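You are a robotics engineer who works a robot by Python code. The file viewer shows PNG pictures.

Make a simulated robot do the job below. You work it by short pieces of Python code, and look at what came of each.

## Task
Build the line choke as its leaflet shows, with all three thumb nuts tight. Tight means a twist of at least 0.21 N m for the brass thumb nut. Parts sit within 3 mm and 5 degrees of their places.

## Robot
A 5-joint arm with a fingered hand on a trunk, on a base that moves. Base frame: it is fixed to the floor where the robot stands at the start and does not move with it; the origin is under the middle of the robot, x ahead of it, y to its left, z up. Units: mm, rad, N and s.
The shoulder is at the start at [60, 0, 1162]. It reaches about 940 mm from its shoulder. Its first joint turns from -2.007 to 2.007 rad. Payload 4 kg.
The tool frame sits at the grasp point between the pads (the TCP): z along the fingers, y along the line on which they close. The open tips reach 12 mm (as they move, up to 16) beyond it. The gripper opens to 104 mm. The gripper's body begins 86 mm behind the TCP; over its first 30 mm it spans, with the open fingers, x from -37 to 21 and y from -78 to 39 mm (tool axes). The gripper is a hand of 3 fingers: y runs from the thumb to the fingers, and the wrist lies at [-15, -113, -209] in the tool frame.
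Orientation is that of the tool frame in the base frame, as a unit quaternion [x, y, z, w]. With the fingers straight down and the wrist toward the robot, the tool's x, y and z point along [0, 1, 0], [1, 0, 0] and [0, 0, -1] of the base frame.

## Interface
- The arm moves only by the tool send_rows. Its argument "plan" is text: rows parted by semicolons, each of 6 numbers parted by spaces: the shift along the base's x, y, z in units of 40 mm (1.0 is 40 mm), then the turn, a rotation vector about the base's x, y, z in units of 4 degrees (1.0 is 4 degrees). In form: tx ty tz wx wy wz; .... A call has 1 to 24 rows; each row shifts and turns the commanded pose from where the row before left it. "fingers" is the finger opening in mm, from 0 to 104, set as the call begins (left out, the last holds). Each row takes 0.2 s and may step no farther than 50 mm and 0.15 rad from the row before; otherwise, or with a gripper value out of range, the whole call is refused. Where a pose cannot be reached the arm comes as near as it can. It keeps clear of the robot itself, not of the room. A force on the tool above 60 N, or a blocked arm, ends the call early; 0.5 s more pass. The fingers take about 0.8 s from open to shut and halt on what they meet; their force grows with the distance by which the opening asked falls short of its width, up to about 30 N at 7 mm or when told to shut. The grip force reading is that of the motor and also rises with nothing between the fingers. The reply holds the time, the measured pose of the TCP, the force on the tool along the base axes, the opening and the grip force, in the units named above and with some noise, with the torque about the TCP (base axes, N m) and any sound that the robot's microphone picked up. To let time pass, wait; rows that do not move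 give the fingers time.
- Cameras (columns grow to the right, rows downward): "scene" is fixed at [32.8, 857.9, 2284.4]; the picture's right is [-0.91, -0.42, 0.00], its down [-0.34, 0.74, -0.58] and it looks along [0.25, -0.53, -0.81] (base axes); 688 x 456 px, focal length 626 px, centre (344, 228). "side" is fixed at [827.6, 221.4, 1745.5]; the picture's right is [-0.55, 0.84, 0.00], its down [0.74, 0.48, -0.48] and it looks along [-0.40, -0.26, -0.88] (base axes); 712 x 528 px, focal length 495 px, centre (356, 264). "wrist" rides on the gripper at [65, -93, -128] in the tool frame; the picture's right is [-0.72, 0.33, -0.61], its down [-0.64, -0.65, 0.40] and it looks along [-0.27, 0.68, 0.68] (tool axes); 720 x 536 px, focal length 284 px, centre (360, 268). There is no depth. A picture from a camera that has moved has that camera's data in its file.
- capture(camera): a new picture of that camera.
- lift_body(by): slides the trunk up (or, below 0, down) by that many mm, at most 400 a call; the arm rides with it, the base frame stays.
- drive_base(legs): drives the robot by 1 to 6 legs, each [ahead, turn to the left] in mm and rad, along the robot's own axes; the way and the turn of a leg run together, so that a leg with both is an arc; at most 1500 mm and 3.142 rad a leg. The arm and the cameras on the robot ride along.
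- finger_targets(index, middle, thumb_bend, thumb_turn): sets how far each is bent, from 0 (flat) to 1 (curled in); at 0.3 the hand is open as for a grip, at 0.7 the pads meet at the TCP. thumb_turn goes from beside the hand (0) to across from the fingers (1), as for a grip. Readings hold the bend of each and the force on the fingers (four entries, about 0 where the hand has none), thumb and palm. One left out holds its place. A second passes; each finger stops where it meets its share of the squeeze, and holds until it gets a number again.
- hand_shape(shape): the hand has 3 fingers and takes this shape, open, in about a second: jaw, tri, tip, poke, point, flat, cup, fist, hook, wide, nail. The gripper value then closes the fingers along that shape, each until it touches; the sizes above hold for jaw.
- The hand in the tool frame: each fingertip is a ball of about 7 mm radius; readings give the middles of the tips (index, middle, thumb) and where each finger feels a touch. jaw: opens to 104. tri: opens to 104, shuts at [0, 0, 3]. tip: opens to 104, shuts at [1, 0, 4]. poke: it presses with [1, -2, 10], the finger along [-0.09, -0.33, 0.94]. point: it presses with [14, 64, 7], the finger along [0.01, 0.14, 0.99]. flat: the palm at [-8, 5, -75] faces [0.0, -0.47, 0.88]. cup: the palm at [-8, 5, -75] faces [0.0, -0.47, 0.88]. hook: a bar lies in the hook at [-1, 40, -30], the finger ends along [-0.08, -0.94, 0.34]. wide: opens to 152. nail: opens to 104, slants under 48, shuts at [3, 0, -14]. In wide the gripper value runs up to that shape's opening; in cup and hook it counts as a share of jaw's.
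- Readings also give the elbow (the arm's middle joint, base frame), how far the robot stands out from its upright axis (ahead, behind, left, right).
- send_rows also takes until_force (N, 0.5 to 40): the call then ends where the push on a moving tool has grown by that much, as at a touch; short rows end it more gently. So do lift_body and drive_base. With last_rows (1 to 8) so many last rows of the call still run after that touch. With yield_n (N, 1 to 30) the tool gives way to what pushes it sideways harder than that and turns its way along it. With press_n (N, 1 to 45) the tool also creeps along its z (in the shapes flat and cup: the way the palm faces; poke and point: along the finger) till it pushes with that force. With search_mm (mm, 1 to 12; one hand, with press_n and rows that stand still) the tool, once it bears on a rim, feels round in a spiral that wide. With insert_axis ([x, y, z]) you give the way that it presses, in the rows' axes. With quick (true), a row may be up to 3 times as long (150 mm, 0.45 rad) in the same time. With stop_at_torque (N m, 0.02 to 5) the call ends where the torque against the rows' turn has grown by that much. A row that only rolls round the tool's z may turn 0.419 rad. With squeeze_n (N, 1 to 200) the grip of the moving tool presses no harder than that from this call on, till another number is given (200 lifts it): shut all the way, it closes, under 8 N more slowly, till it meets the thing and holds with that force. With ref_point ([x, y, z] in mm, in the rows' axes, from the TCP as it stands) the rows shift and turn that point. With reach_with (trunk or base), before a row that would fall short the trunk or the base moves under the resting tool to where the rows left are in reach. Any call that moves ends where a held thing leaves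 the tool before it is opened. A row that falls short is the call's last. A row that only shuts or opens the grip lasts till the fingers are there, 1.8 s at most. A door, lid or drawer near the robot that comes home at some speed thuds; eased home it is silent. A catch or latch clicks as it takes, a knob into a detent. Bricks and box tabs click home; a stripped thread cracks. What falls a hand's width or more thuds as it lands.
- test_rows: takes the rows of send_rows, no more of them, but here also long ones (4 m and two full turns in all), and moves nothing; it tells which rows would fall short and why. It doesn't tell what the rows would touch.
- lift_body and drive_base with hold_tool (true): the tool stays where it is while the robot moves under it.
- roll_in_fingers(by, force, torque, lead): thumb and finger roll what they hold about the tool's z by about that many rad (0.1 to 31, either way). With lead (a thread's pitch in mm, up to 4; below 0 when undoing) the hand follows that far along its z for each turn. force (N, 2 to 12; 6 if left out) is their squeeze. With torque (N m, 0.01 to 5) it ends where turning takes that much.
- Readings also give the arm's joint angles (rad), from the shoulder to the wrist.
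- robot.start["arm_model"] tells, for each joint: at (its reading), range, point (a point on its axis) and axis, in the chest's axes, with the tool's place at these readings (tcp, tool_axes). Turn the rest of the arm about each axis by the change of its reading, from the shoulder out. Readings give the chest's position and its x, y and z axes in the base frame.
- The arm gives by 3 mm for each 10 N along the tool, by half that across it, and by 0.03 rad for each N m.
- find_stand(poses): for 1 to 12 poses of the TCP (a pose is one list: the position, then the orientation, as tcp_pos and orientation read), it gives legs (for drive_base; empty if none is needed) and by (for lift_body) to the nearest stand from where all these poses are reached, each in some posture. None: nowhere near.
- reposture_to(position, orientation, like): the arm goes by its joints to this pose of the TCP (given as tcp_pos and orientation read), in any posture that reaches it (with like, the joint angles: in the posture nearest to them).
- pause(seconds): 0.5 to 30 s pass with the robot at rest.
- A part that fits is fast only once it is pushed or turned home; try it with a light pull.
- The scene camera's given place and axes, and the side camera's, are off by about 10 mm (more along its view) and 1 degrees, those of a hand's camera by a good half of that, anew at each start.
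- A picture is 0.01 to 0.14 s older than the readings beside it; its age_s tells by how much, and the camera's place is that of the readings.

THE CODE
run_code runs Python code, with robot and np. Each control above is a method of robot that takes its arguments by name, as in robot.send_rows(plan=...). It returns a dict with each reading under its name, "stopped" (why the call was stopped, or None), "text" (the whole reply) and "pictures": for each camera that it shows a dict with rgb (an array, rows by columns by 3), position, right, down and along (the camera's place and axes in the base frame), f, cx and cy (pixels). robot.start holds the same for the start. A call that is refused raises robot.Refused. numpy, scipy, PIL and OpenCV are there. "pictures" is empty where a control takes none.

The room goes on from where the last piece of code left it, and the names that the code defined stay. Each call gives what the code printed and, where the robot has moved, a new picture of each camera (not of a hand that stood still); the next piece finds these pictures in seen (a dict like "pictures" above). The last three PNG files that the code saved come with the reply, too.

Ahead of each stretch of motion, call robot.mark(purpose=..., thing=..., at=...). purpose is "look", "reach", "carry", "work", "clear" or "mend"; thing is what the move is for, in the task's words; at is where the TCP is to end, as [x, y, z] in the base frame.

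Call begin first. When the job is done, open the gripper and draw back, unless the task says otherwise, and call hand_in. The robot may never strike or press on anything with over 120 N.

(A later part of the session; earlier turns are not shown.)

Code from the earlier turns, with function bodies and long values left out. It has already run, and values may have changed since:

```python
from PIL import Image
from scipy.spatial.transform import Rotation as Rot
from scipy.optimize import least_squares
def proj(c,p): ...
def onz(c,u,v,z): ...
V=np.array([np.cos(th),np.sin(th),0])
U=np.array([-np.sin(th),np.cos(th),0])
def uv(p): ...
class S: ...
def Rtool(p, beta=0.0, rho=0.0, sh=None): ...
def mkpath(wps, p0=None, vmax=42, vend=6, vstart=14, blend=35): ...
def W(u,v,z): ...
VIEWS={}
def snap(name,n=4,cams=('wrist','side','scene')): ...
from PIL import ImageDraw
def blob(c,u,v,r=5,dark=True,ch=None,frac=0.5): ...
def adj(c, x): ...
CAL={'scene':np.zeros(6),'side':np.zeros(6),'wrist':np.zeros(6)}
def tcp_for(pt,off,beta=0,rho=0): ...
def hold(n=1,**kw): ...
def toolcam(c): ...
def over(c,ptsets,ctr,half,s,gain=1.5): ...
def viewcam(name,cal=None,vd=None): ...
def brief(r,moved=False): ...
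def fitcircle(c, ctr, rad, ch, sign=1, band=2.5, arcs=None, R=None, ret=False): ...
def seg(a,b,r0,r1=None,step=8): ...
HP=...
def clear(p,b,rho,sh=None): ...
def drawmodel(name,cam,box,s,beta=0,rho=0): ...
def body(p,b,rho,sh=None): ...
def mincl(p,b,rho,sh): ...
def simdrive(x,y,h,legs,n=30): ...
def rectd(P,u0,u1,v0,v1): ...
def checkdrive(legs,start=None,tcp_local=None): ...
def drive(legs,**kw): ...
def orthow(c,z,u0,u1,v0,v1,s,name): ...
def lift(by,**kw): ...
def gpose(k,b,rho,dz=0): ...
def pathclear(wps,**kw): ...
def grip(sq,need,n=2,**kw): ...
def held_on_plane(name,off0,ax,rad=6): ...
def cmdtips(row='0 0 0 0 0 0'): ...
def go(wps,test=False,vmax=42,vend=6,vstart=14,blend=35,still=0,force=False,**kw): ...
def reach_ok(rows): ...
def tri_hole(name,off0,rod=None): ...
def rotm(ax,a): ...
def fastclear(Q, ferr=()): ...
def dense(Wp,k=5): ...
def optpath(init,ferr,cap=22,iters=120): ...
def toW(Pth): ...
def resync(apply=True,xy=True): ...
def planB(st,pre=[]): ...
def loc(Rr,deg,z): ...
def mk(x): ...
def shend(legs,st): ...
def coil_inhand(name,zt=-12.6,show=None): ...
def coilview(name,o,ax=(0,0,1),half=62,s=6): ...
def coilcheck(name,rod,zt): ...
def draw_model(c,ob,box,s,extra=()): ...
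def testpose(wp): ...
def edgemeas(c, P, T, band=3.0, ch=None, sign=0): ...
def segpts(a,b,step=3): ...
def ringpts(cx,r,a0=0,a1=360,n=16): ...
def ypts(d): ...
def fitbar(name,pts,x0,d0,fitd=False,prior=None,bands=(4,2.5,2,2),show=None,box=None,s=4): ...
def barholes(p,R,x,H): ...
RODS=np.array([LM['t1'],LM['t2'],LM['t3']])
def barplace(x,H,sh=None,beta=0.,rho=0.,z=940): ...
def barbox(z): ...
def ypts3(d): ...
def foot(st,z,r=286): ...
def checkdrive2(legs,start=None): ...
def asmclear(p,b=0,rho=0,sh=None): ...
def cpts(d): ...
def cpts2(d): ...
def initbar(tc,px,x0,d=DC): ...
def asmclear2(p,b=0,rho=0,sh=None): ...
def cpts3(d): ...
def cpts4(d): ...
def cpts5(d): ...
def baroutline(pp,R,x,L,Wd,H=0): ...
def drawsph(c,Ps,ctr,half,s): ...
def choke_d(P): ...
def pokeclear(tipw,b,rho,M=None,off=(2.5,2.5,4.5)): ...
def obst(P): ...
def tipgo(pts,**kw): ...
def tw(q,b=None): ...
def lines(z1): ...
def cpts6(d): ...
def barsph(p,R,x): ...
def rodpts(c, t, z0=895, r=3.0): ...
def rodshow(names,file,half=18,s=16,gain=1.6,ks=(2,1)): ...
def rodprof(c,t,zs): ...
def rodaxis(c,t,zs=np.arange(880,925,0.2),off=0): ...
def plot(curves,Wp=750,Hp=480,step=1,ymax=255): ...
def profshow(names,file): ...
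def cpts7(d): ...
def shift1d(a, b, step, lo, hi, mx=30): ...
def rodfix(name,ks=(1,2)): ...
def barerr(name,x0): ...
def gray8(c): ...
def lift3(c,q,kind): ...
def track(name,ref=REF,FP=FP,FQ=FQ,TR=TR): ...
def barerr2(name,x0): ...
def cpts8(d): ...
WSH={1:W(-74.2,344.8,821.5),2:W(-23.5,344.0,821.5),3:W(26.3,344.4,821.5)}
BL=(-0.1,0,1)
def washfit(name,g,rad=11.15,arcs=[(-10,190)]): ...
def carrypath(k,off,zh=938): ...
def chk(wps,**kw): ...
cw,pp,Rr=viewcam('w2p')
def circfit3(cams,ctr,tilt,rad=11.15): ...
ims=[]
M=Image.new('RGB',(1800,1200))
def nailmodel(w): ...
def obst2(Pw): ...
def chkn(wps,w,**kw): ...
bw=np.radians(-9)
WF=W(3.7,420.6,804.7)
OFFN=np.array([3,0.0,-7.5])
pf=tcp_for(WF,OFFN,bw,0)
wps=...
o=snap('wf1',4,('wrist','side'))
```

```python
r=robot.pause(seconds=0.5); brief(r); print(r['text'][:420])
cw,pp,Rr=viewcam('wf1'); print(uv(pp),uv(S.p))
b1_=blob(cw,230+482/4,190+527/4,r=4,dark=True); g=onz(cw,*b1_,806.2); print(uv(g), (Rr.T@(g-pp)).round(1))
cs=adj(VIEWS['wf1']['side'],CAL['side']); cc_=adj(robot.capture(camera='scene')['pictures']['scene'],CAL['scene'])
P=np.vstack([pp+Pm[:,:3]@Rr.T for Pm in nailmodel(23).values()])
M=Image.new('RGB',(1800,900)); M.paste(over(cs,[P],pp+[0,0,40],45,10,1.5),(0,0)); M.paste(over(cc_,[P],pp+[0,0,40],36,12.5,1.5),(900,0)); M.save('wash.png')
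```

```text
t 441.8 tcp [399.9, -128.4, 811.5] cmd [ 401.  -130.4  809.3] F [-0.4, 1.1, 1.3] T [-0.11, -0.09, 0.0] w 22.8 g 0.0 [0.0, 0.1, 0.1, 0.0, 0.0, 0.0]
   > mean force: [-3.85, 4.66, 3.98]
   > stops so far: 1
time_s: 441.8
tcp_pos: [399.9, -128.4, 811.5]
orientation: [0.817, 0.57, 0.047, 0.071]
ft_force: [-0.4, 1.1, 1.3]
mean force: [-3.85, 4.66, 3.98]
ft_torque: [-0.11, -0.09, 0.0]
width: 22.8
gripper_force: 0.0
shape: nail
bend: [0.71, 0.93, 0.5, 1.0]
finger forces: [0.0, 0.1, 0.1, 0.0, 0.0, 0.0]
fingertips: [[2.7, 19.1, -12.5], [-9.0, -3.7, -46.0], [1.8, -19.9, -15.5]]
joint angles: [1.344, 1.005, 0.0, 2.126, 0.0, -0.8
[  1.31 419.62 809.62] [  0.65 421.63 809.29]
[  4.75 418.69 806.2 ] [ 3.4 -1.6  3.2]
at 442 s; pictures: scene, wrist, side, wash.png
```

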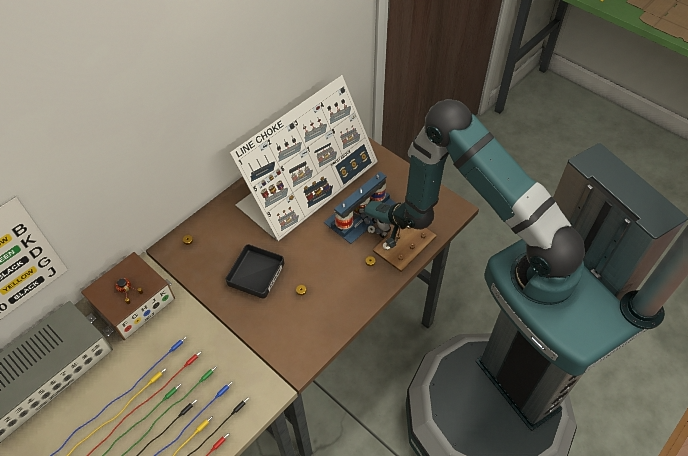

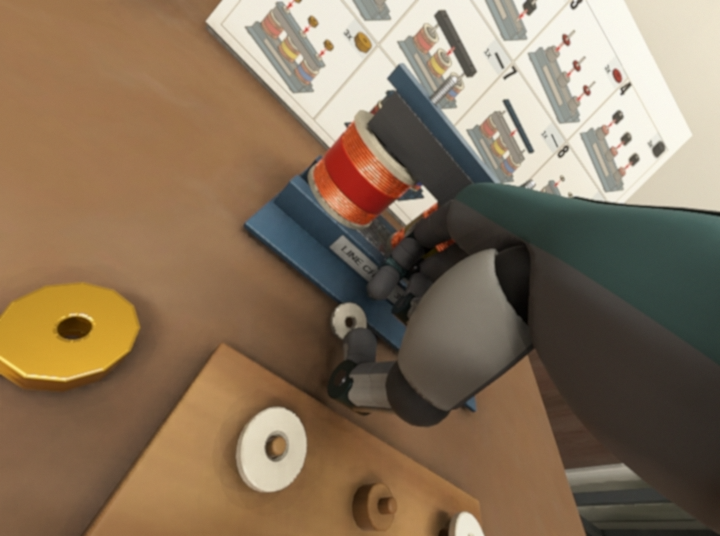

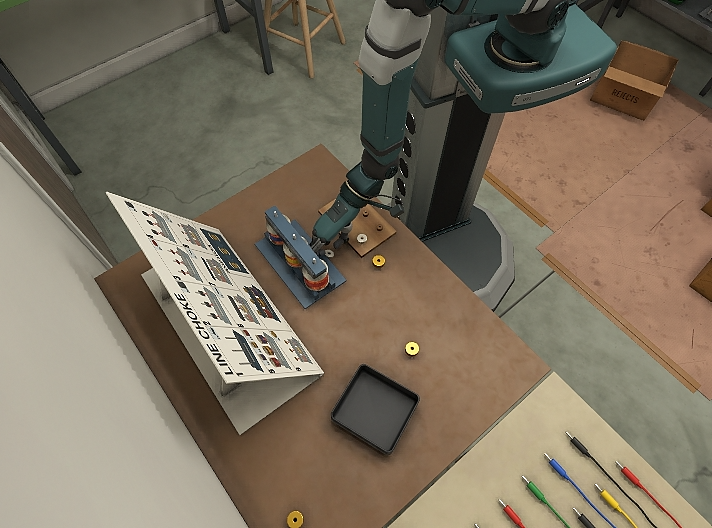

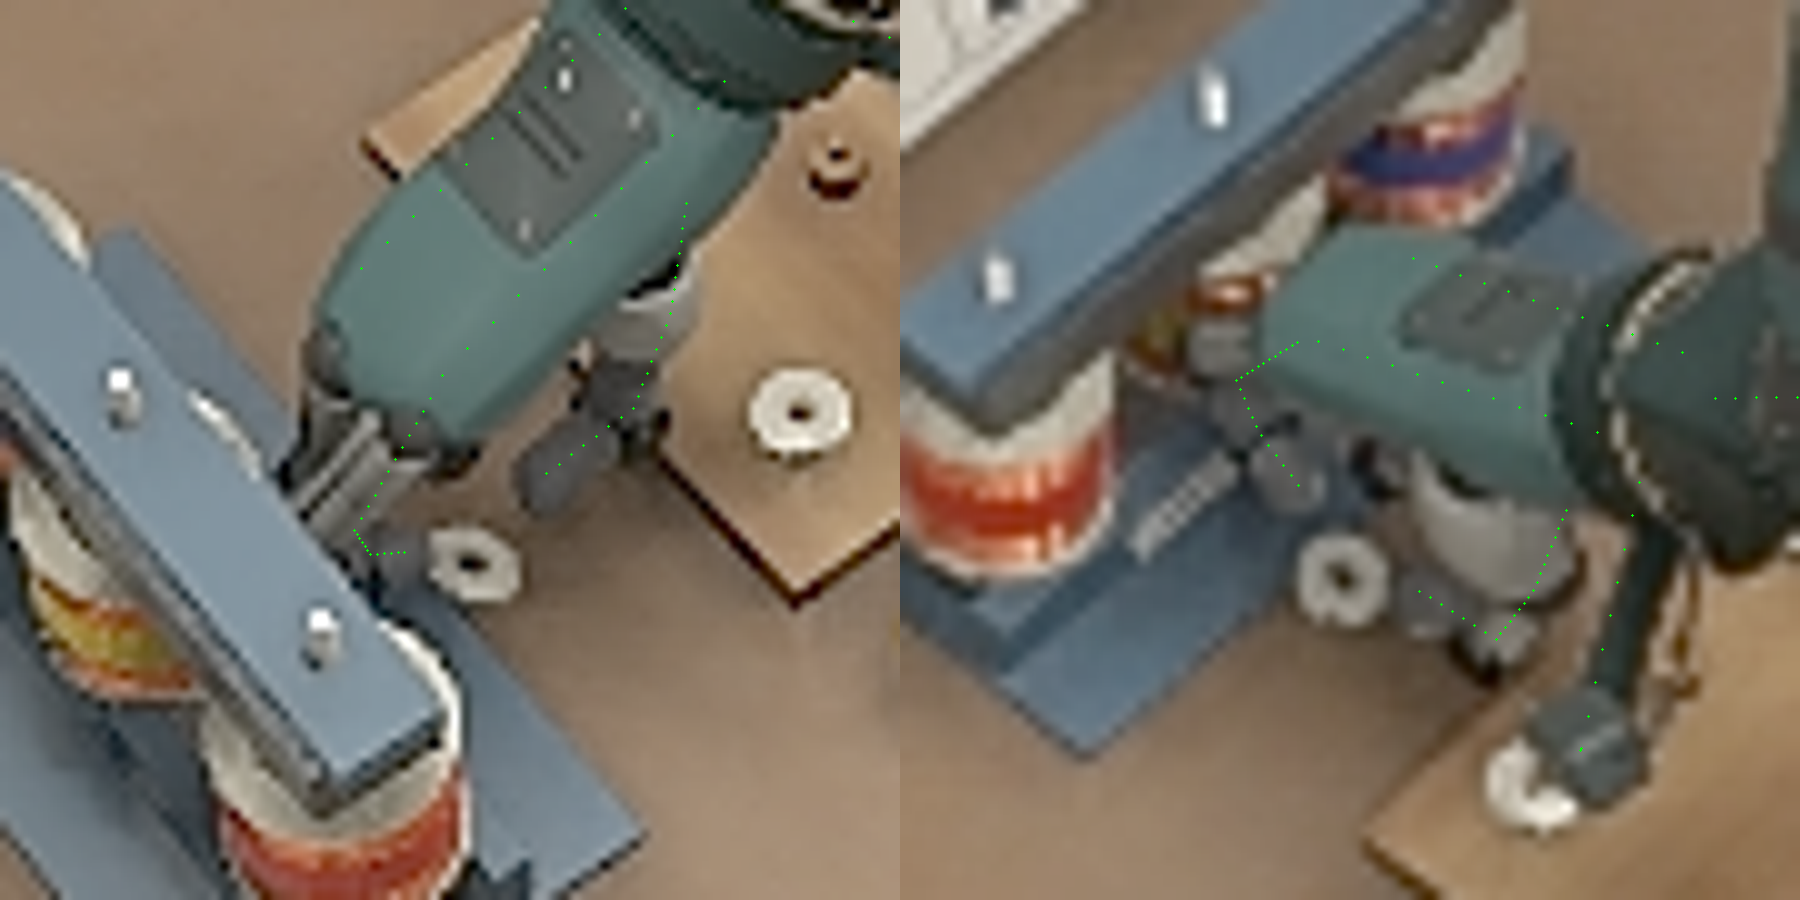

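```python
_nm=nailmodel
def nailmodel(w):
    M=_nm(w); M['mid']=np.vstack([seg(np.array([-12,22,-84.]),np.array([-10,40,-46.]),12,9,step=4),seg(np.array([-10,40,-46.]),np.array([-9,18,-32.]),9,8,step=4)]); return M
def obst2(Pw):
    d=choke_d(Pw); d['rail']=choke_d(Pw+[0,0,6.5,0])['rail']; d['yoke']=choke_d(Pw-[0,0,8,0])['yoke']
    u,v_,z,rr=Pw[:,:3]@U,Pw[:,:3]@V,Pw[:,2],Pw[:,3]
    d['board']=np.sqrt(np.maximum(0,np.maximum(-101-u,u-57))**2+np.maximum(0,np.maximum(262-v_,v_-368))**2+np.maximum(0,z-811.7)**2)-rr
    for k in (1,3): tu=uv(WSH[k]); d['w%d'%k]=np.hypot(np.maximum(0,np.hypot(u-tu[0],v_-tu[1])-11.2),np.maximum(0,z-822))-rr
    tu=uv(WSH[2]); d['peg']=np.hypot(np.maximum(0,np.hypot(u-tu[0],v_-tu[1])-7),np.maximum(0,z-822))-rr
    return d
def posecl(p,b,rho,w):
    R=Rtool(p,b,rho); out=[]
    for n,P in nailmodel(w).items():
        for k,v_ in obst2(np.c_[p+P[:,:3]@R.T,P[:,3]]).items(): out.append((round(float(v_.min()),1),n+'-'+k))
    return sorted(out)[:5]
print('now',posecl(S.p,S.beta,S.rho,23))
for b_,r_ in ((-9,0),(-9,-8),(-9,-11),(-9,-14),(-7,-12),(-11,-11)):
    b_,r_=np.radians([b_,r_]); p=tcp_for(WF,(3,-0.5,-7.5),b_,r_); R=Rtool(p,b_,r_)
    print(np.degrees([b_,r_]),uv(p).round(1),'slope y',np.degrees(R[2,1]).round(1),'x',np.degrees(R[2,0]).round(1),posecl(p,b_,r_,23), posecl(p+[0,0,12],b_,r_,23)[:2])
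```

```text
now [(-5.9, 'mid-coil'), (2.6, 'mid-yoke'), (3.0, 'idx-yoke'), (3.5, 'idx-coil'), (6.7, 'th-board')]
[-9.  0.] [  0.6 422.1 797.4] slope y 9.0 x 0.0 [(-6.4, 'mid-coil'), (-1.1, 'th-board'), (1.6, 'idx-rail'), (2.1, 'mid-yoke'), (2.5, 'idx-yoke')] [(-6.4, 'mid-coil'), (2.1, 'mid-yoke')]
[-9. -8.] [  0.1 422.4 797.7] slope y 8.6 x -5.7 [(-4.3, 'mid-coil'), (-0.8, 'th-board'), (0.8, 'mid-yoke'), (1.6, 'idx-rail'), (3.1, 'idx-yoke')] [(-4.3, 'mid-coil'), (0.8, 'mid-yoke')]
[ -9. -11.] [ -0.1 422.6 797.8] slope y 8.4 x -7.9 [(-2.8, 'mid-coil'), (-0.6, 'th-board'), (0.5, 'mid-yoke'), (1.7, 'idx-rail'), (3.6, 'idx-yoke')] [(-2.8, 'mid-coil'), (0.5, 'mid-yoke')]
[ -9. -14.] [ -0.3 422.7 798. ] slope y 8.0 x -10.0 [(-1.0, 'mid-coil'), (-0.3, 'th-board'), (0.4, 'mid-yoke'), (1.8, 'idx-rail'), (4.1, 'idx-yoke')] [(-1.0, 'mid-coil'), (0.4, 'mid-yoke')]
[ -7. -12.] [ -0.2 422.4 797.8] slope y 6.3 x -8.3 [(-3.5, 'mid-coil'), (-1.1, 'mid-yoke'), (0.5, 'th-board'), (0.7, 'idx-rail'), (2.3, 'idx-yoke')] [(-3.5, 'mid-coil'), (-1.1, 'mid-yoke')]
[-11. -11.] [ -0.1 422.8 797.9] slope y 10.3 x -8.1 [(-1.4, 'mid-coil'), (-1.3, 'th-board'), (2.1, 'mid-yoke'), (2.7, 'idx-rail'), (5.0, 'idx-yoke')] [(-1.4, 'mid-coil'), (2.1, 'mid-yoke')]
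at 442 s; pictures: none, as the robot has not moved
```

```python
bw,rw=np.radians([-10,-12]); WF=W(4.1,420.2,804.7)
pf=tcp_for(WF,(1.5,0.3,-7.5),bw,rw); print(uv(pf),posecl(pf,bw,rw,23))
ph=pf-Rtool(pf,bw,rw)@[0,0,3.]+[0,0,4.]
r=go([(*(S.p-V*3+U*1),S.beta,rw*0.3),(*(ph-V*1.5+[0,0,3]),bw,rw*0.9),(*ph,bw,rw)],vmax=12,vstart=8,vend=4,blend=4,still=3); print(r['fingertips'])
o=snap('wf2',4,('wrist','side'))
cw,pp,Rr=viewcam('wf2'); print(uv(pp),uv(S.p))
q=proj(cw,W(4.1,419.3,806.2)); b1_=blob(cw,*q,r=4,dark=True); g=onz(cw,*b1_,806.2); print(uv(g), (Rr.T@(g-pp)).round(1))
Image.fromarray(np.clip(o['wrist']['rgb']*1.15,0,255).astype(np.uint8)).crop((230,190,480,440)).resize((1000,1000),Image.BICUBIC).save('w.png')
```

```text
[  1.61 421.42 797.57] [(-2.3, 'th-board'), (0.6, 'mid-coil'), (2.6, 'mid-yoke'), (3.4, 'idx-rail'), (5.8, 'idx-yoke')]
t 443.5 tcp [398.8, -128.3, 806.0] cmd [ 400.7 -128.9  804.5] F [-4.7, 0.7, 3.2] T [-0.04, -0.2, 0.03] w 23.2 g 0.1 [5.1, 0.1, 0.0, 0.0, 0.1, 0.1]
   > mean force: [-4.26, 0.42, 3.23]
   > touch: [[0.7, 41.2, -14.9], -, -]
   > stops so far: 1
[[1.4, 18.3, -13.9], [-8.0, -3.3, -47.8], [1.8, -19.9, -15.5]]
[  1.64 419.7  805.49] [  2.   420.88 804.49]
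[  4.42 417.76 806.2 ] [ 2.8 -1.4 -1.4]
at 444 s; pictures: scene, wrist, side, w.png
```

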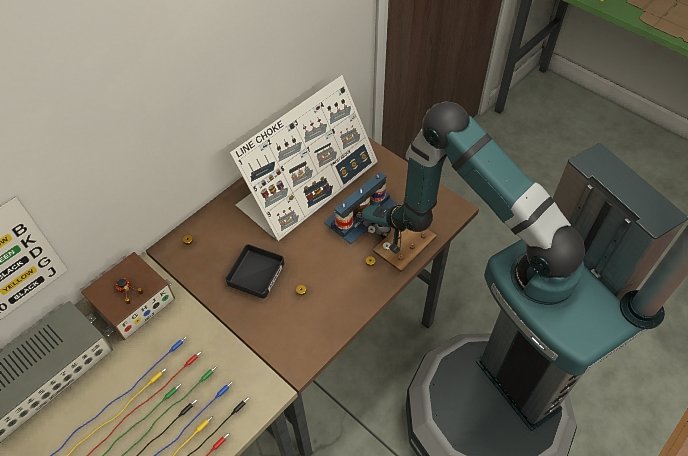

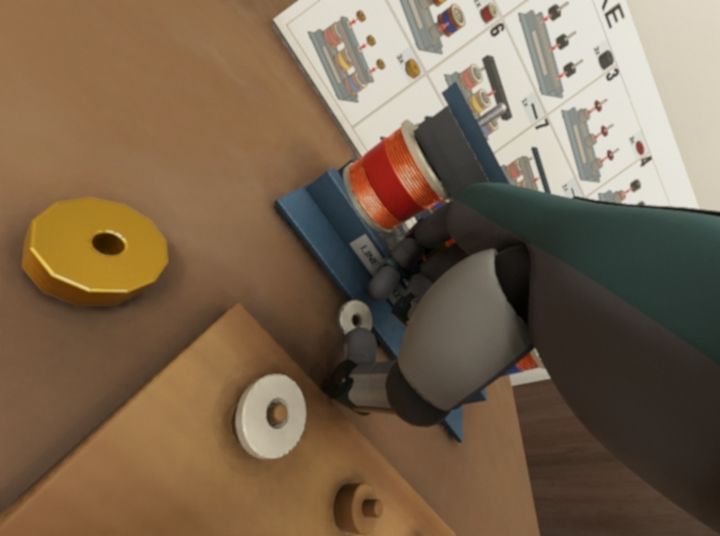

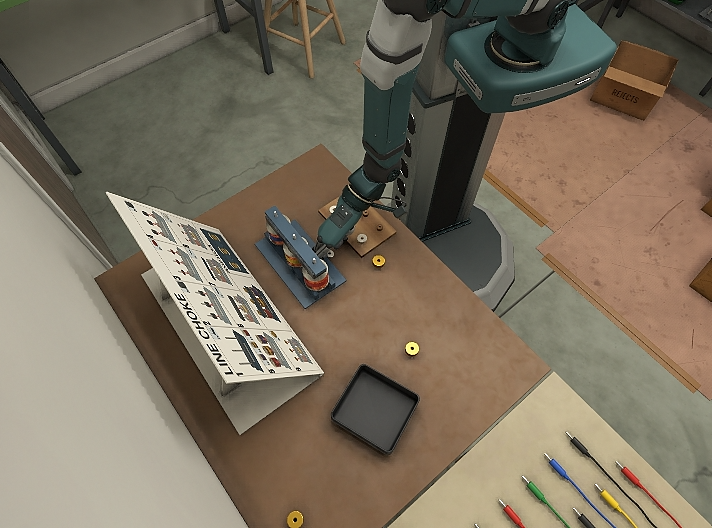

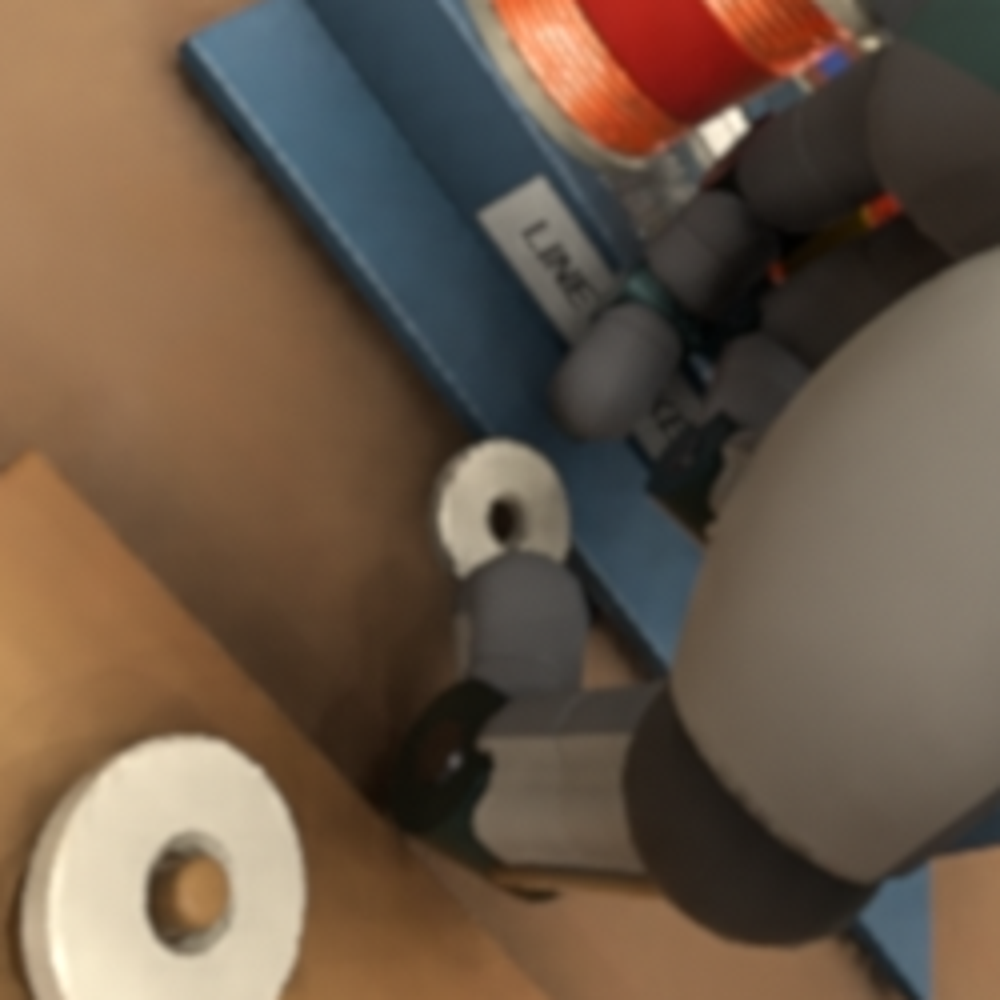

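```python
def nailmodel(w):
    M=_nm(w); d=(w-23)/2
    idx=[(2,18.5+d,-14,7),(3,35+0.95*d,-20,8),(8,39+0.55*d,-44,9),(10,24,-82,13)]
    M['idx']=np.vstack([seg(np.array(a[:3],float),np.array(b[:3],float),a[3],b[3],step=4) for a,b in zip(idx[:-1],idx[1:])])
    M['mid']=np.vstack([seg(np.array([-12,22,-84.]),np.array([-10,39,-46.]),12,9,step=4),seg(np.array([-10,39,-46.]),np.array([-9,18,-32.]),9,8,step=4)]); return M
_ob2=obst2
def obst2(Pw):
    d=_ob2(Pw); d['rail']=choke_d(Pw+[0,0,2,0])['rail']; return d
OFFN=np.array([2.2,-0.9,0])
pt=tcp_for(WSH[3],OFFN)
wps=[(*(S.p-V*3+[0,0,9]),S.beta,S.rho),(*W(10,392,836),np.radians(-5),np.radians(-6)),(pt[0],pt[1],836,0,0),(pt[0],pt[1],824,0,0)]
chkn(wps,30,blend=14)
robot.mark(purpose='reach',thing='white washer',at=[float(pt[0]),float(pt[1]),811.6])
r=go(wps[:1],vmax=10,vstart=6,vend=9)
r=go(wps[1:],blend=14,vmax=26,vstart=14,fingers=31,still=1); print(r['fingertips'])
o=snap('w3h',4,('wrist','side'))
ctr,rr,off=washfit('w3h',WSH[3]+[0,0,0.2],arcs=[(-30,215)])
Image.fromarray(np.clip(o['wrist']['rgb']*1.15,0,255).astype(np.uint8)).crop((230,190,480,440)).resize((1000,1000),Image.BICUBIC).save('w.png')
```

```text
[((-0.5, 808), 'idx-rail'), ((2.5, 808), 'th-board'), ((3.0, 808), 'mid-coil'), ((3.8, 808), 'idx-yoke'), ((5.3, 808), 'mid-yoke')]
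t 444.4 tcp [398.5, -128.6, 815.4] cmd [ 397.8 -127.9  813.5] F [-0.6, -0.7, 0.4] T [-0.02, -0.02, -0.01] w 24.6 g 0.1 [0.0, 0.0, 0.0, 0.1, 0.1, 0.0]
   > stops so far: 1
t 446.1 tcp [335.6, -84.0, 824.1] cmd [335.7 -84.4 824. ] F [0.8, 0.3, -0.4] T [-0.03, 0.0, 0.0] w 30.0 g 0.1 [0.0, 0.0, 0.1, 0.0, 0.0, 0.0]
   > stops so far: 1
[[2.3, 23.4, -13.1], [-9.1, -4.2, -46.4], [2.2, -23.6, -15.6]]
w3h rim [ 26.09 343.02 821.7 ] 11.28 0.13 hole [ 26.22 342.91 821.7 ] 2.7 tool [ 1.81 -1.64  2.51]
at 446 s; pictures: scene, wrist, side, w.png
```

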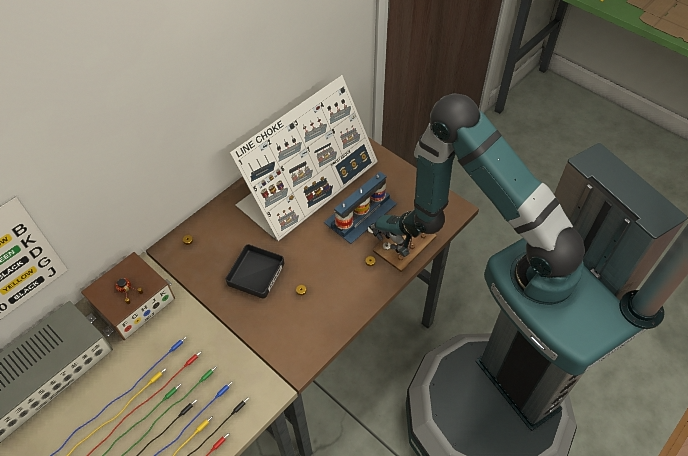

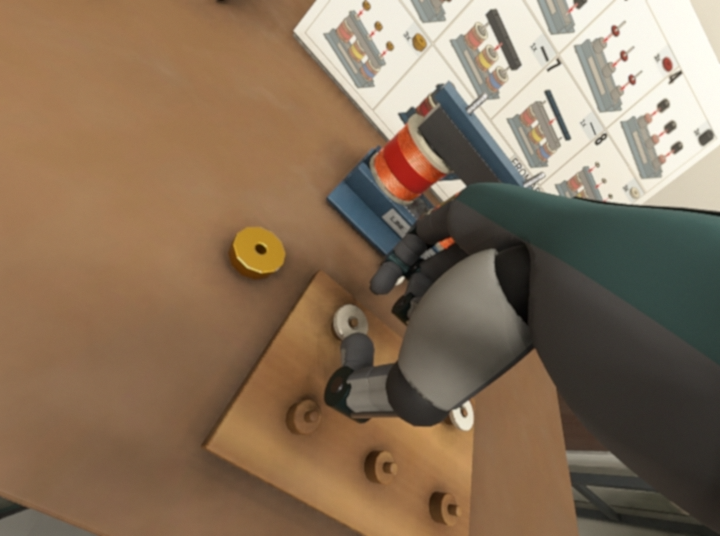

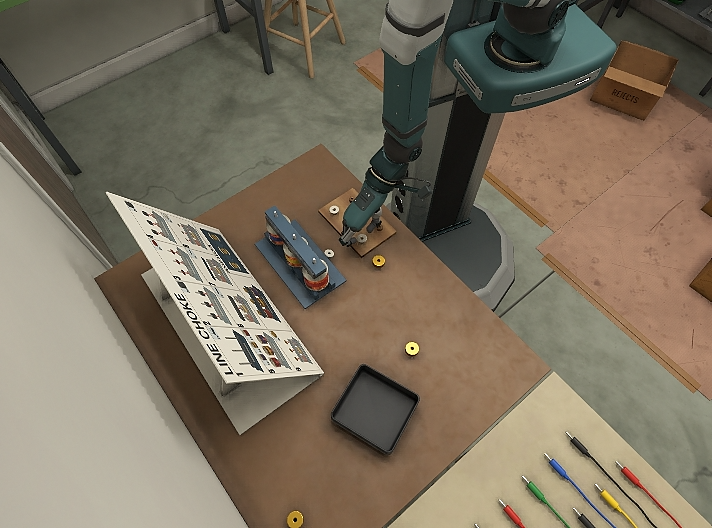

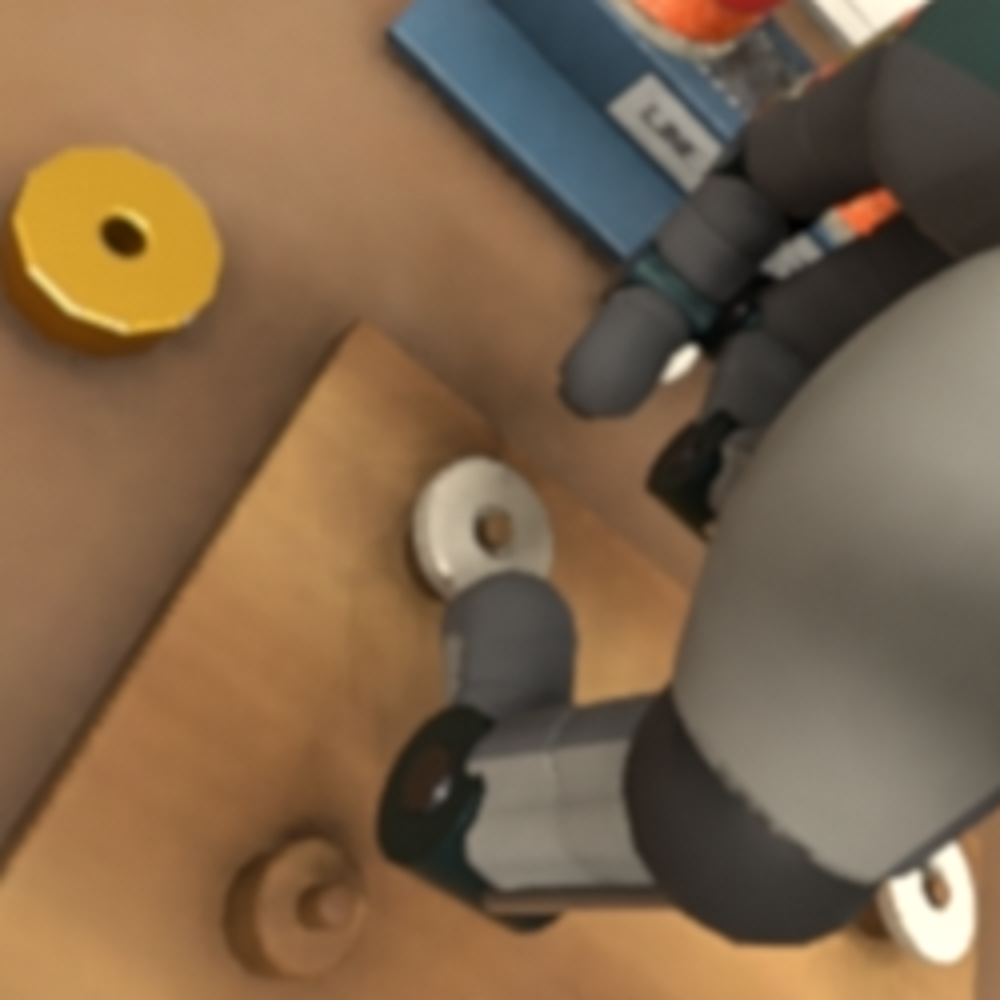

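```python
YL=(0.6,0.5,-0.6)
def marks(name):
    c=viewcam(name)[0]; out={}
    for k,g,rad,arcs in (('w3',WSH[3],11.15,[(-10,170)]),('w1',WSH[1],11.15,[(-60,60)])):
        q=proj(c,g)
        if 10<q[0]<710 and 10<q[1]<526:
            ctr,rr,e=fitcircle(c,g+[0,0,0.2],rad,BL,arcs=arcs); out[k]=ctr; print(name,k,uv(ctr).round(2),round(rr,2),round(e,2))
    q=proj(c,W(90.4,349,814)); ctr,rr,e=fitcircle(c,W(90.4,349,814),3.2,(0.5,0.5,0),sign=-1,band=1.5); out['n1']=ctr; print(name,'n1',uv(ctr).round(2),round(rr,2),round(e,2))
    return out
for n in ('nb0','w2h','w2t','w2p','w3h'):
    m=marks(n); print('   n1-w3',(uv(m['n1'])-uv(m['w3'])).round(2), 'w3-w1',(uv(m['w3'])-uv(m['w1'])).round(2) if 'w1' in m else '', 'cam',uv(viewcam(n)[0]['position']).round())
```

```text
nb0 w3 [ 26.44 344.35 821.7 ] 11.39 0.06
nb0 n1 [ 90.48 349.36 814.  ] 3.16 0.06
   n1-w3 [64.04  5.01 -7.7 ] w3-w1  cam [ 200.  412. 1051.]
w2h w3 [ 25.95 344.83 821.7 ] 11.04 0.04
w2h w1 [-76.07 349.12 821.7 ] 11.13 0.23
w2h n1 [ 89.96 349.22 814.  ] 3.0 0.07
   n1-w3 [64.02  4.39 -7.7 ] w3-w1 [102.02  -4.29   0.  ] cam [ 50. 264. 971.]
w2t w3 [ 25.49 344.55 821.7 ] 11.09 0.04
w2t w1 [-76.32 342.84 821.7 ] 11.16 0.82
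w2t n1 [ 89.63 348.95 814.  ] 3.02 0.09
   n1-w3 [64.14  4.4  -7.7 ] w3-w1 [101.81   1.71   0.  ] cam [ 50. 263. 945.]
w2p w3 [ 26.26 343.5  821.7 ] 11.15 0.04
w2p w1 [-73.95 344.47 821.7 ] 11.14 0.03
w2p n1 [ 90.21 348.46 814.  ] 3.35 0.06
   n1-w3 [63.95  4.96 -7.7 ] w3-w1 [100.22  -0.97   0.  ] cam [  50.  336. 1061.]
w3h w3 [ 25.97 343.38 821.7 ] 11.01 0.06
w3h w1 [-74.43 344.58 821.7 ] 11.13 0.07
w3h n1 [ 89.8  348.29 814.  ] 2.92 0.09
   n1-w3 [63.83  4.91 -7.7 ] w3-w1 [100.4  -1.2   0. ] cam [ 86. 255. 945.]
at 446 s; pictures: none, as the robot has not moved
```

```python
t=S.p+S.R@np.array([-0.4,-0.3,0])
r=go([(t[0],t[1],811.5)],vmax=5,vstart=4,vend=2,still=1)
o=snap('w3t',3,('wrist',)); m=marks('w3t'); c,pp,Rr=viewcam('w3t'); print(uv(pp),(uv(m['n1'])-uv(m['w1'])).round(2),(Rr.T@(m['w3']-pp)).round(2))
if abs(pp[2]-811.6)<0.9:
    r=hold(6,fingers=0,squeeze_n=5); print(r['fingertips'])
    o=snap('w3g',3,('wrist',))
Image.fromarray(np.clip(o['wrist']['rgb']*1.15,0,255).astype(np.uint8)).crop((300,260,420,380)).resize((960,960),Image.BICUBIC).save('w.png')
```

```text
t 447.2 tcp [336.1, -84.9, 812.2] cmd [335.3 -84.7 811.5] F [-0.2, -0.4, -0.1] T [-0.01, 0.02, 0.03] w 30.0 g 0.0 [0.1, 0.0, 0.0, 0.1, 0.1, 0.0]
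   > stops so far: 1
w3t w3 [ 26.56 344.02 821.7 ] 11.3 0.07
w3t w1 [-74.61 345.18 821.7 ] 11.11 0.08
w3t n1 [ 90.66 349.02 814.  ] 2.95 0.09
[ 23.62 345.5  811.99] [165.27   3.84  -7.7 ] [ 2.93 -1.45 -9.72]
t 449.4 tcp [335.6, -85.0, 813.5] cmd [335.3 -84.7 811.5] F [-1.2, -1.1, 3.4] T [0.0, 0.0, 0.03] w 14.4 g 5.2 [6.6, 0.0, 0.0, 0.0, 7.0, 0.1]
   > mean force: [-0.59, -0.29, 1.57]
   > touch: [[2.0, 9.2, -11.1], -, [1.1, -11.3, -8.0]]
   > stops so far: 1
[[2.4, 12.6, -13.2], [-9.0, -3.8, -57.3], [2.3, -17.3, -14.4]]
at 449 s; pictures: scene, wrist, side, w.png
```

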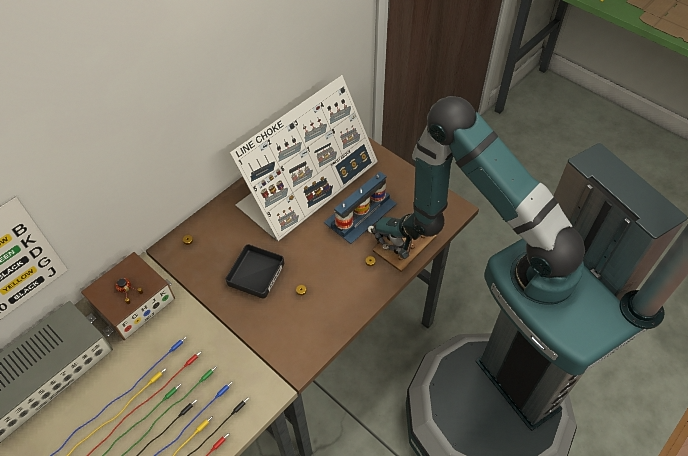

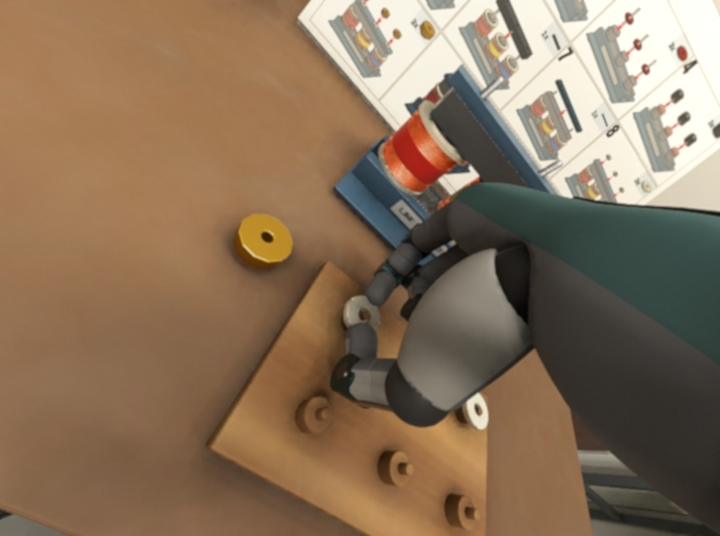

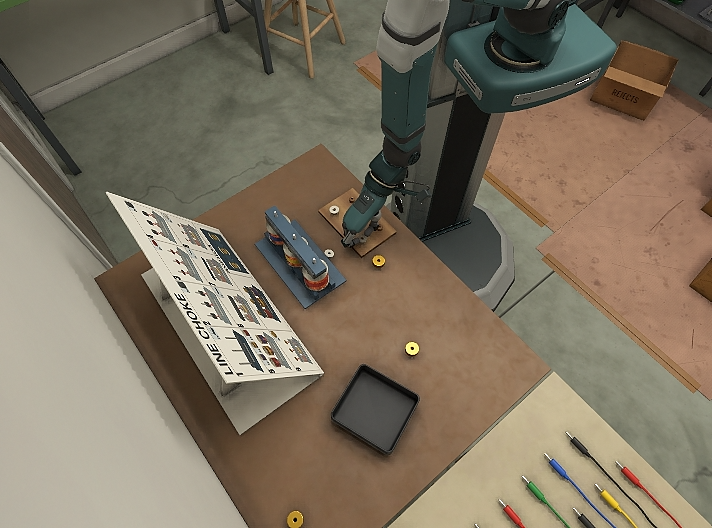

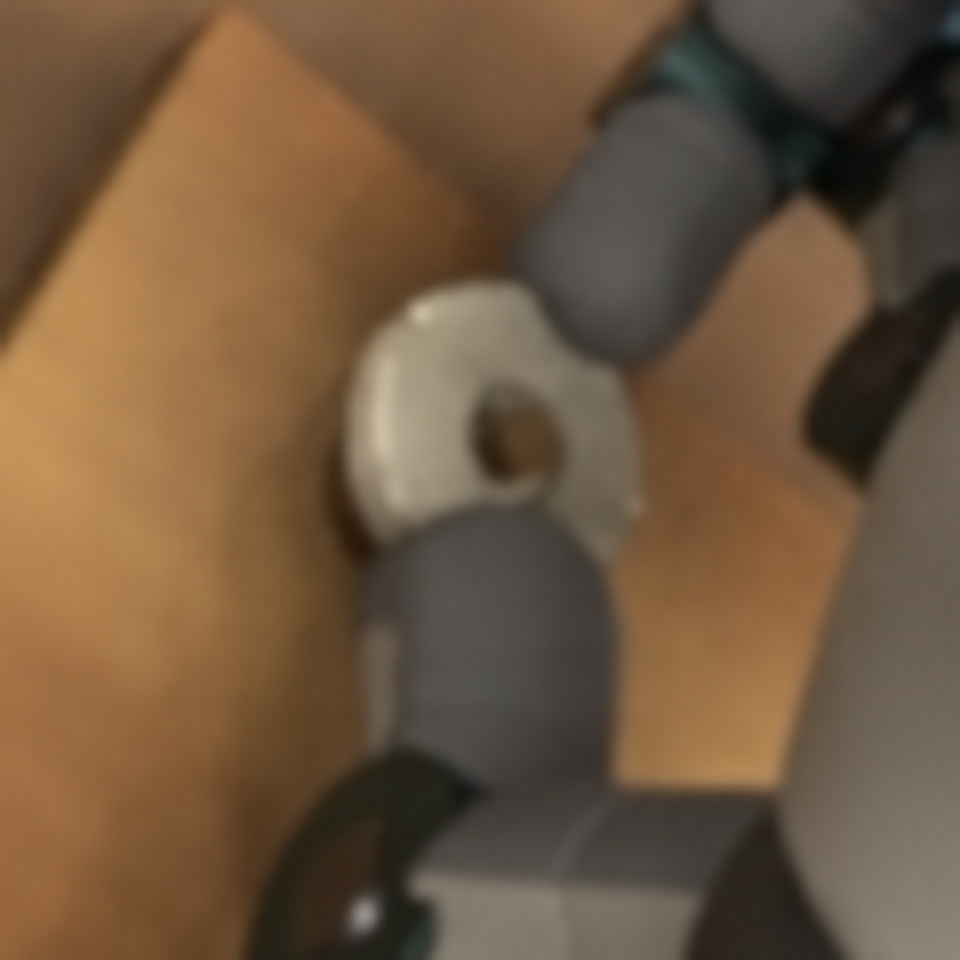

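```python
robot.mark(purpose='carry',thing='white washer',at=[float(RODS[2][0]),float(RODS[2][1]),902.])
t=S.p.copy()
r=go([(t[0],t[1],826)],vmax=7,vstart=3,vend=5,still=2); print(r['fingertips'])
o=snap('w3l',3,('wrist',))
Image.fromarray(np.clip(o['wrist']['rgb']*1.15,0,255).astype(np.uint8)).crop((300,260,420,380)).resize((960,960),Image.BICUBIC).save('w.png')
```

```text
t 450.6 tcp [336.5, -83.9, 826.1] cmd [335.3 -84.7 826. ] F [0.5, 0.6, -0.2] T [-0.02, 0.0, -0.01] w 13.8 g 4.7 [6.0, 0.1, 0.0, 0.0, 5.1, 0.1]
   > mean force: [0.17, -0.11, 0.24]
   > touch: [[2.1, 8.3, -10.1], -, [-0.5, -12.0, -6.8]]
   > stops so far: 1
[[2.4, 12.6, -13.2], [-9.0, -3.8, -57.3], [2.3, -15.7, -14.3]]
at 451 s; pictures: scene, wrist, side, w.png
```

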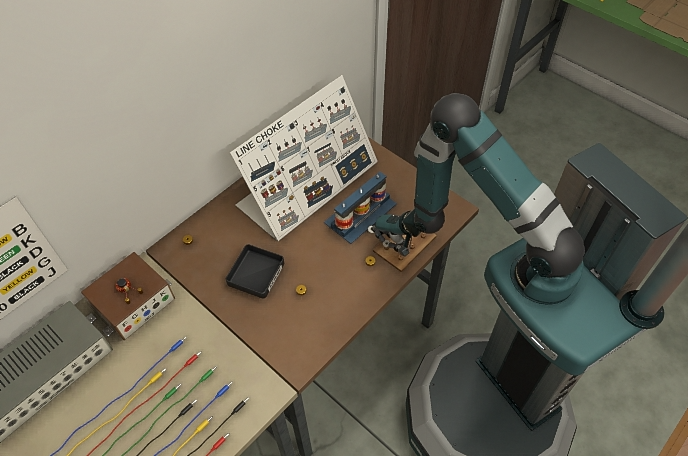

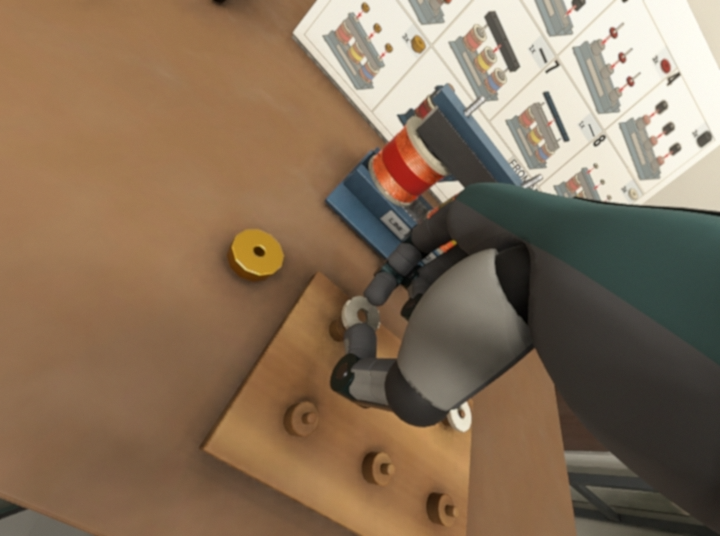

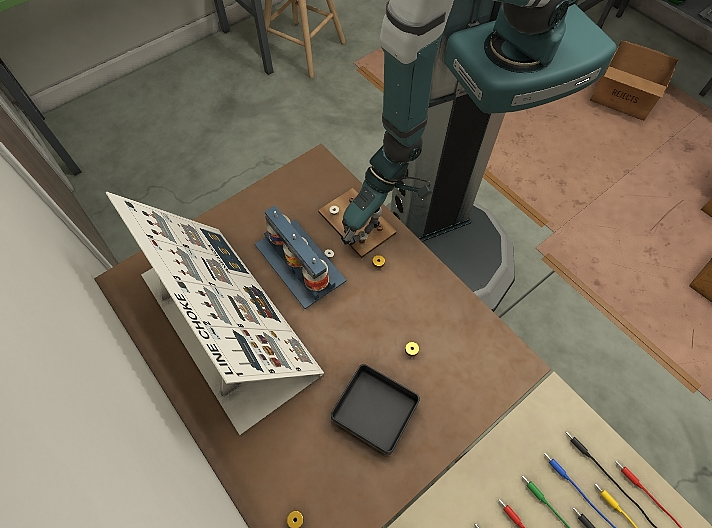

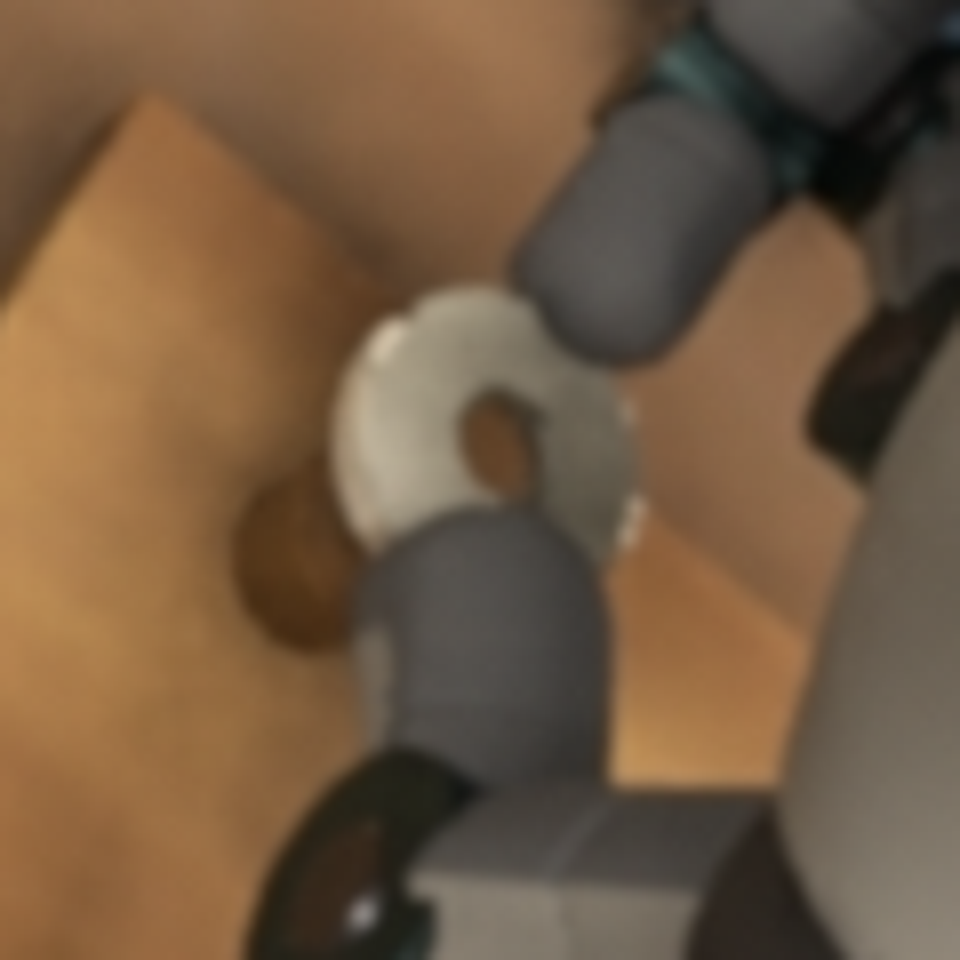

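```python
def washpose(name,x0,arcs_top=((25,62),(118,215)),arcs_bot=((-35,20),),arcs_hole=((30,200),),th=3.3,show=None,sg=(2,2,1.0,12,12)):
    tc=toolcam(VIEWS[name]['wrist']); x=np.array(x0,float)
    def ring(r,z,arcs):
        a=np.radians(np.concatenate([np.arange(a0,a1+.1,6 if r>5 else 15) for a0,a1 in arcs])); return np.c_[r*np.cos(a),r*np.sin(a),z+0*a],np.c_[-np.sin(a),np.cos(a),0*a]
    E=[ring(11.15,0,arcs_top),ring(11.15,th,arcs_bot),ring(3.5,0,arcs_hole)]; P0=np.vstack([e[0] for e in E]); T0=np.vstack([e[1] for e in E])
    def mod(x):
        R=Rot.from_rotvec(np.radians([x[3],x[4],0])).as_matrix(); return P0@R.T+x[:3],T0@R.T
    for b in (2.5,2,1.5,1.5):
        q,n,st=edgemeas(tc,*mod(x),band=b); w=np.clip(st/8,0.1,1)
        so=least_squares(lambda y:np.r_[((proj(tc,mod(y)[0])-q)*n).sum(1)*w/0.25,(y-x0)/np.array(sg)],x,loss='cauchy'); x=so.x
    print(name,'washer',x.round(2),'sd',np.sqrt(np.diag(np.linalg.inv(so.jac.T@so.jac))).round(2),'med',(np.median(np.abs(so.fun))*0.25).round(2))
    R=Rot.from_rotvec(np.radians([x[3],x[4],0])).as_matrix(); full=[ring(r,z,((0,359),))[0]@R.T+x[:3] for r,z in ((11.15,0),(11.15,th),(3.5,0))]
    return x,over(tc,full,x[:3],32,14,1.5)
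xs_=[];ims=[]
for n in ('w3t','w3g','w3l'):
    x,im=washpose(n,[2.7,-1.5,-10,0,0]); xs_.append(x); ims.append(im.resize((640,640)))
M=Image.new('RGB',(1920,640)); [M.paste(im,(i*640,0)) for i,im in enumerate(ims)]; M.save('wash.png')
```

```text
w3t washer [  2.49  -0.8  -10.15   3.62   4.14] sd [0.3  0.54 0.62 1.25 0.96] med 0.19
w3g washer [ 3.33 -1.5  -9.74 -3.09  1.15] sd [0.33 0.67 0.73 1.48 1.29] med 0.17
w3l washer [ 1.56  2.32 -4.23 -6.28 -7.45] sd [0.36 0.71 0.83 2.03 1.66] med 0.18
at 451 s; pictures: wash.png
```

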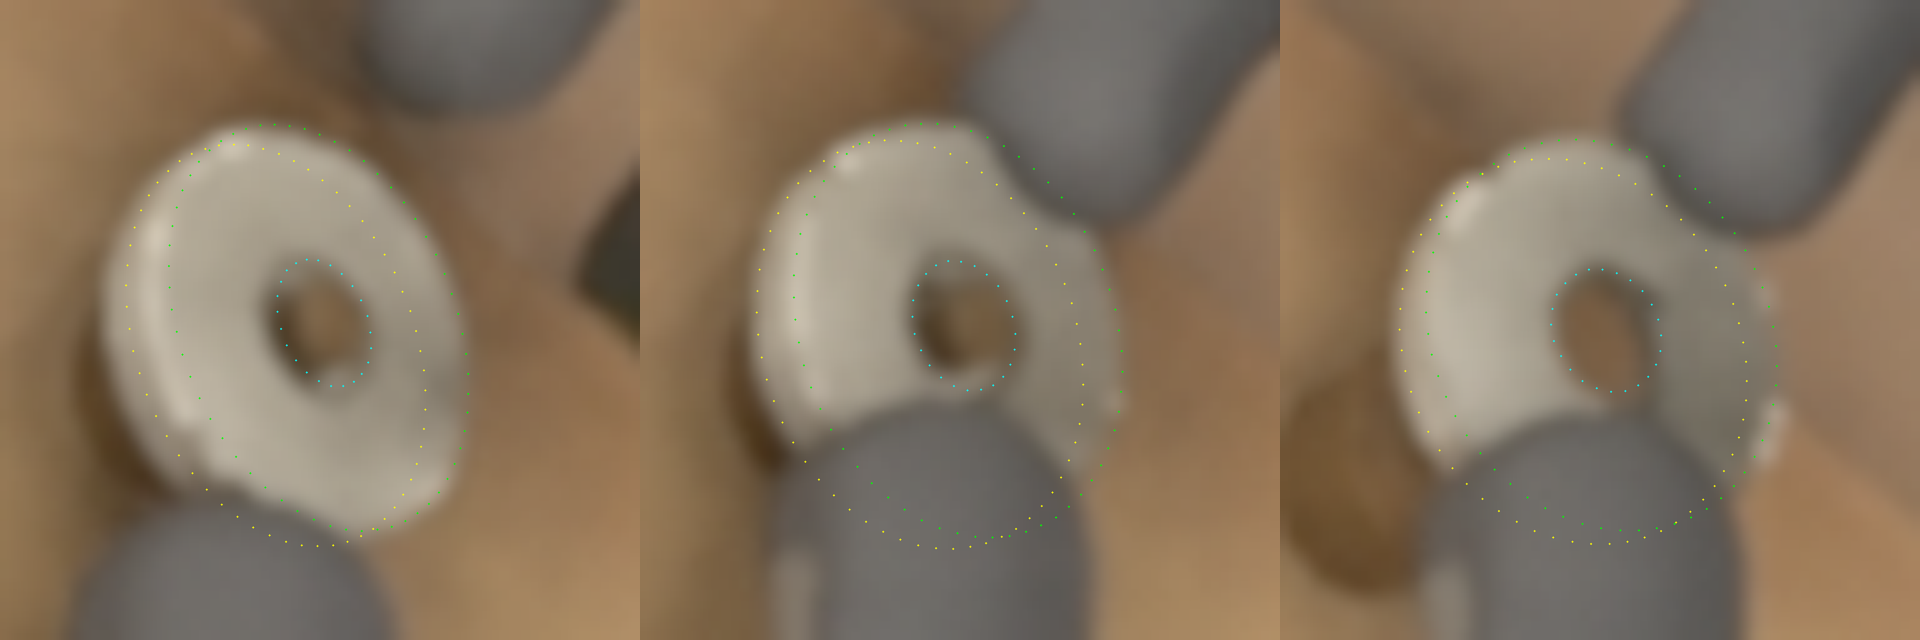

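```python
xw,im=washpose('w3l',[3.8,-1.7,-9.3,-5,-5],sg=(2,0.15,2,12,12))
def holebot(xw,th=3.3): return xw[:3]+Rot.from_rotvec(np.radians([xw[3],xw[4],0])).apply([0,0,th*0.75])
hb=holebot(xw); print(hb)
def carry2(k,hb,zh):
    pt=tcp_for(np.r_[RODS[k-1][:2],zh],np.r_[hb[:2],0]); s0=S.p.copy(); mid=0.5*s0+0.5*pt
    return [(*(0.93*s0[:2]+0.07*pt[:2]),890,0,0),(mid[0],mid[1],zh+3,0,0),(pt[0],pt[1],zh,0,0)],pt
wps,pt=carry2(3,hb,929)
if chkn(wps,14,blend=45)>3 and go(wps,test=True):
    r=go(wps,vmax=30,vstart=8,vend=4,blend=45,still=1); print(r['fingertips'])
o=snap('w3p',4,('wrist','side'))
Image.fromarray(np.clip(o['wrist']['rgb']*1.15,0,255).astype(np.uint8)).crop((260,230,460,430)).resize((1200,1200),Image.BICUBIC).save('w.png')
```

```text
w3l washer [ 3.47 -1.7  -8.69 -6.69 -0.89] sd [0.11 0.15 0.24 1.85 1.27] med 0.23
[ 3.43 -1.41 -6.23]
[((15.3, 830), 'idx-w3'), ((15.6, 830), 'th-w3'), ((19.5, 929), 'idx-rod'), ((21.6, 929), 'th-rod'), ((25.2, 830), 'idx-board')]
8 rows ok
t 453.0 tcp [477.6, -107.4, 927.8] cmd [ 477.1 -106.5  929. ] F [0.0, -0.1, 0.7] T [-0.01, -0.02, -0.02] w 13.8 g 4.9 [6.4, 0.0, 0.0, 0.0, 5.0, 0.1]
   > touch: [[1.8, 8.5, -10.2], -, [-0.4, -11.8, -6.8]]
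   > stops so far: 1
[[2.4, 12.6, -13.2], [-9.0, -3.8, -57.3], [2.3, -15.7, -14.3]]
at 453 s; pictures: scene, wrist, side, w.png
```

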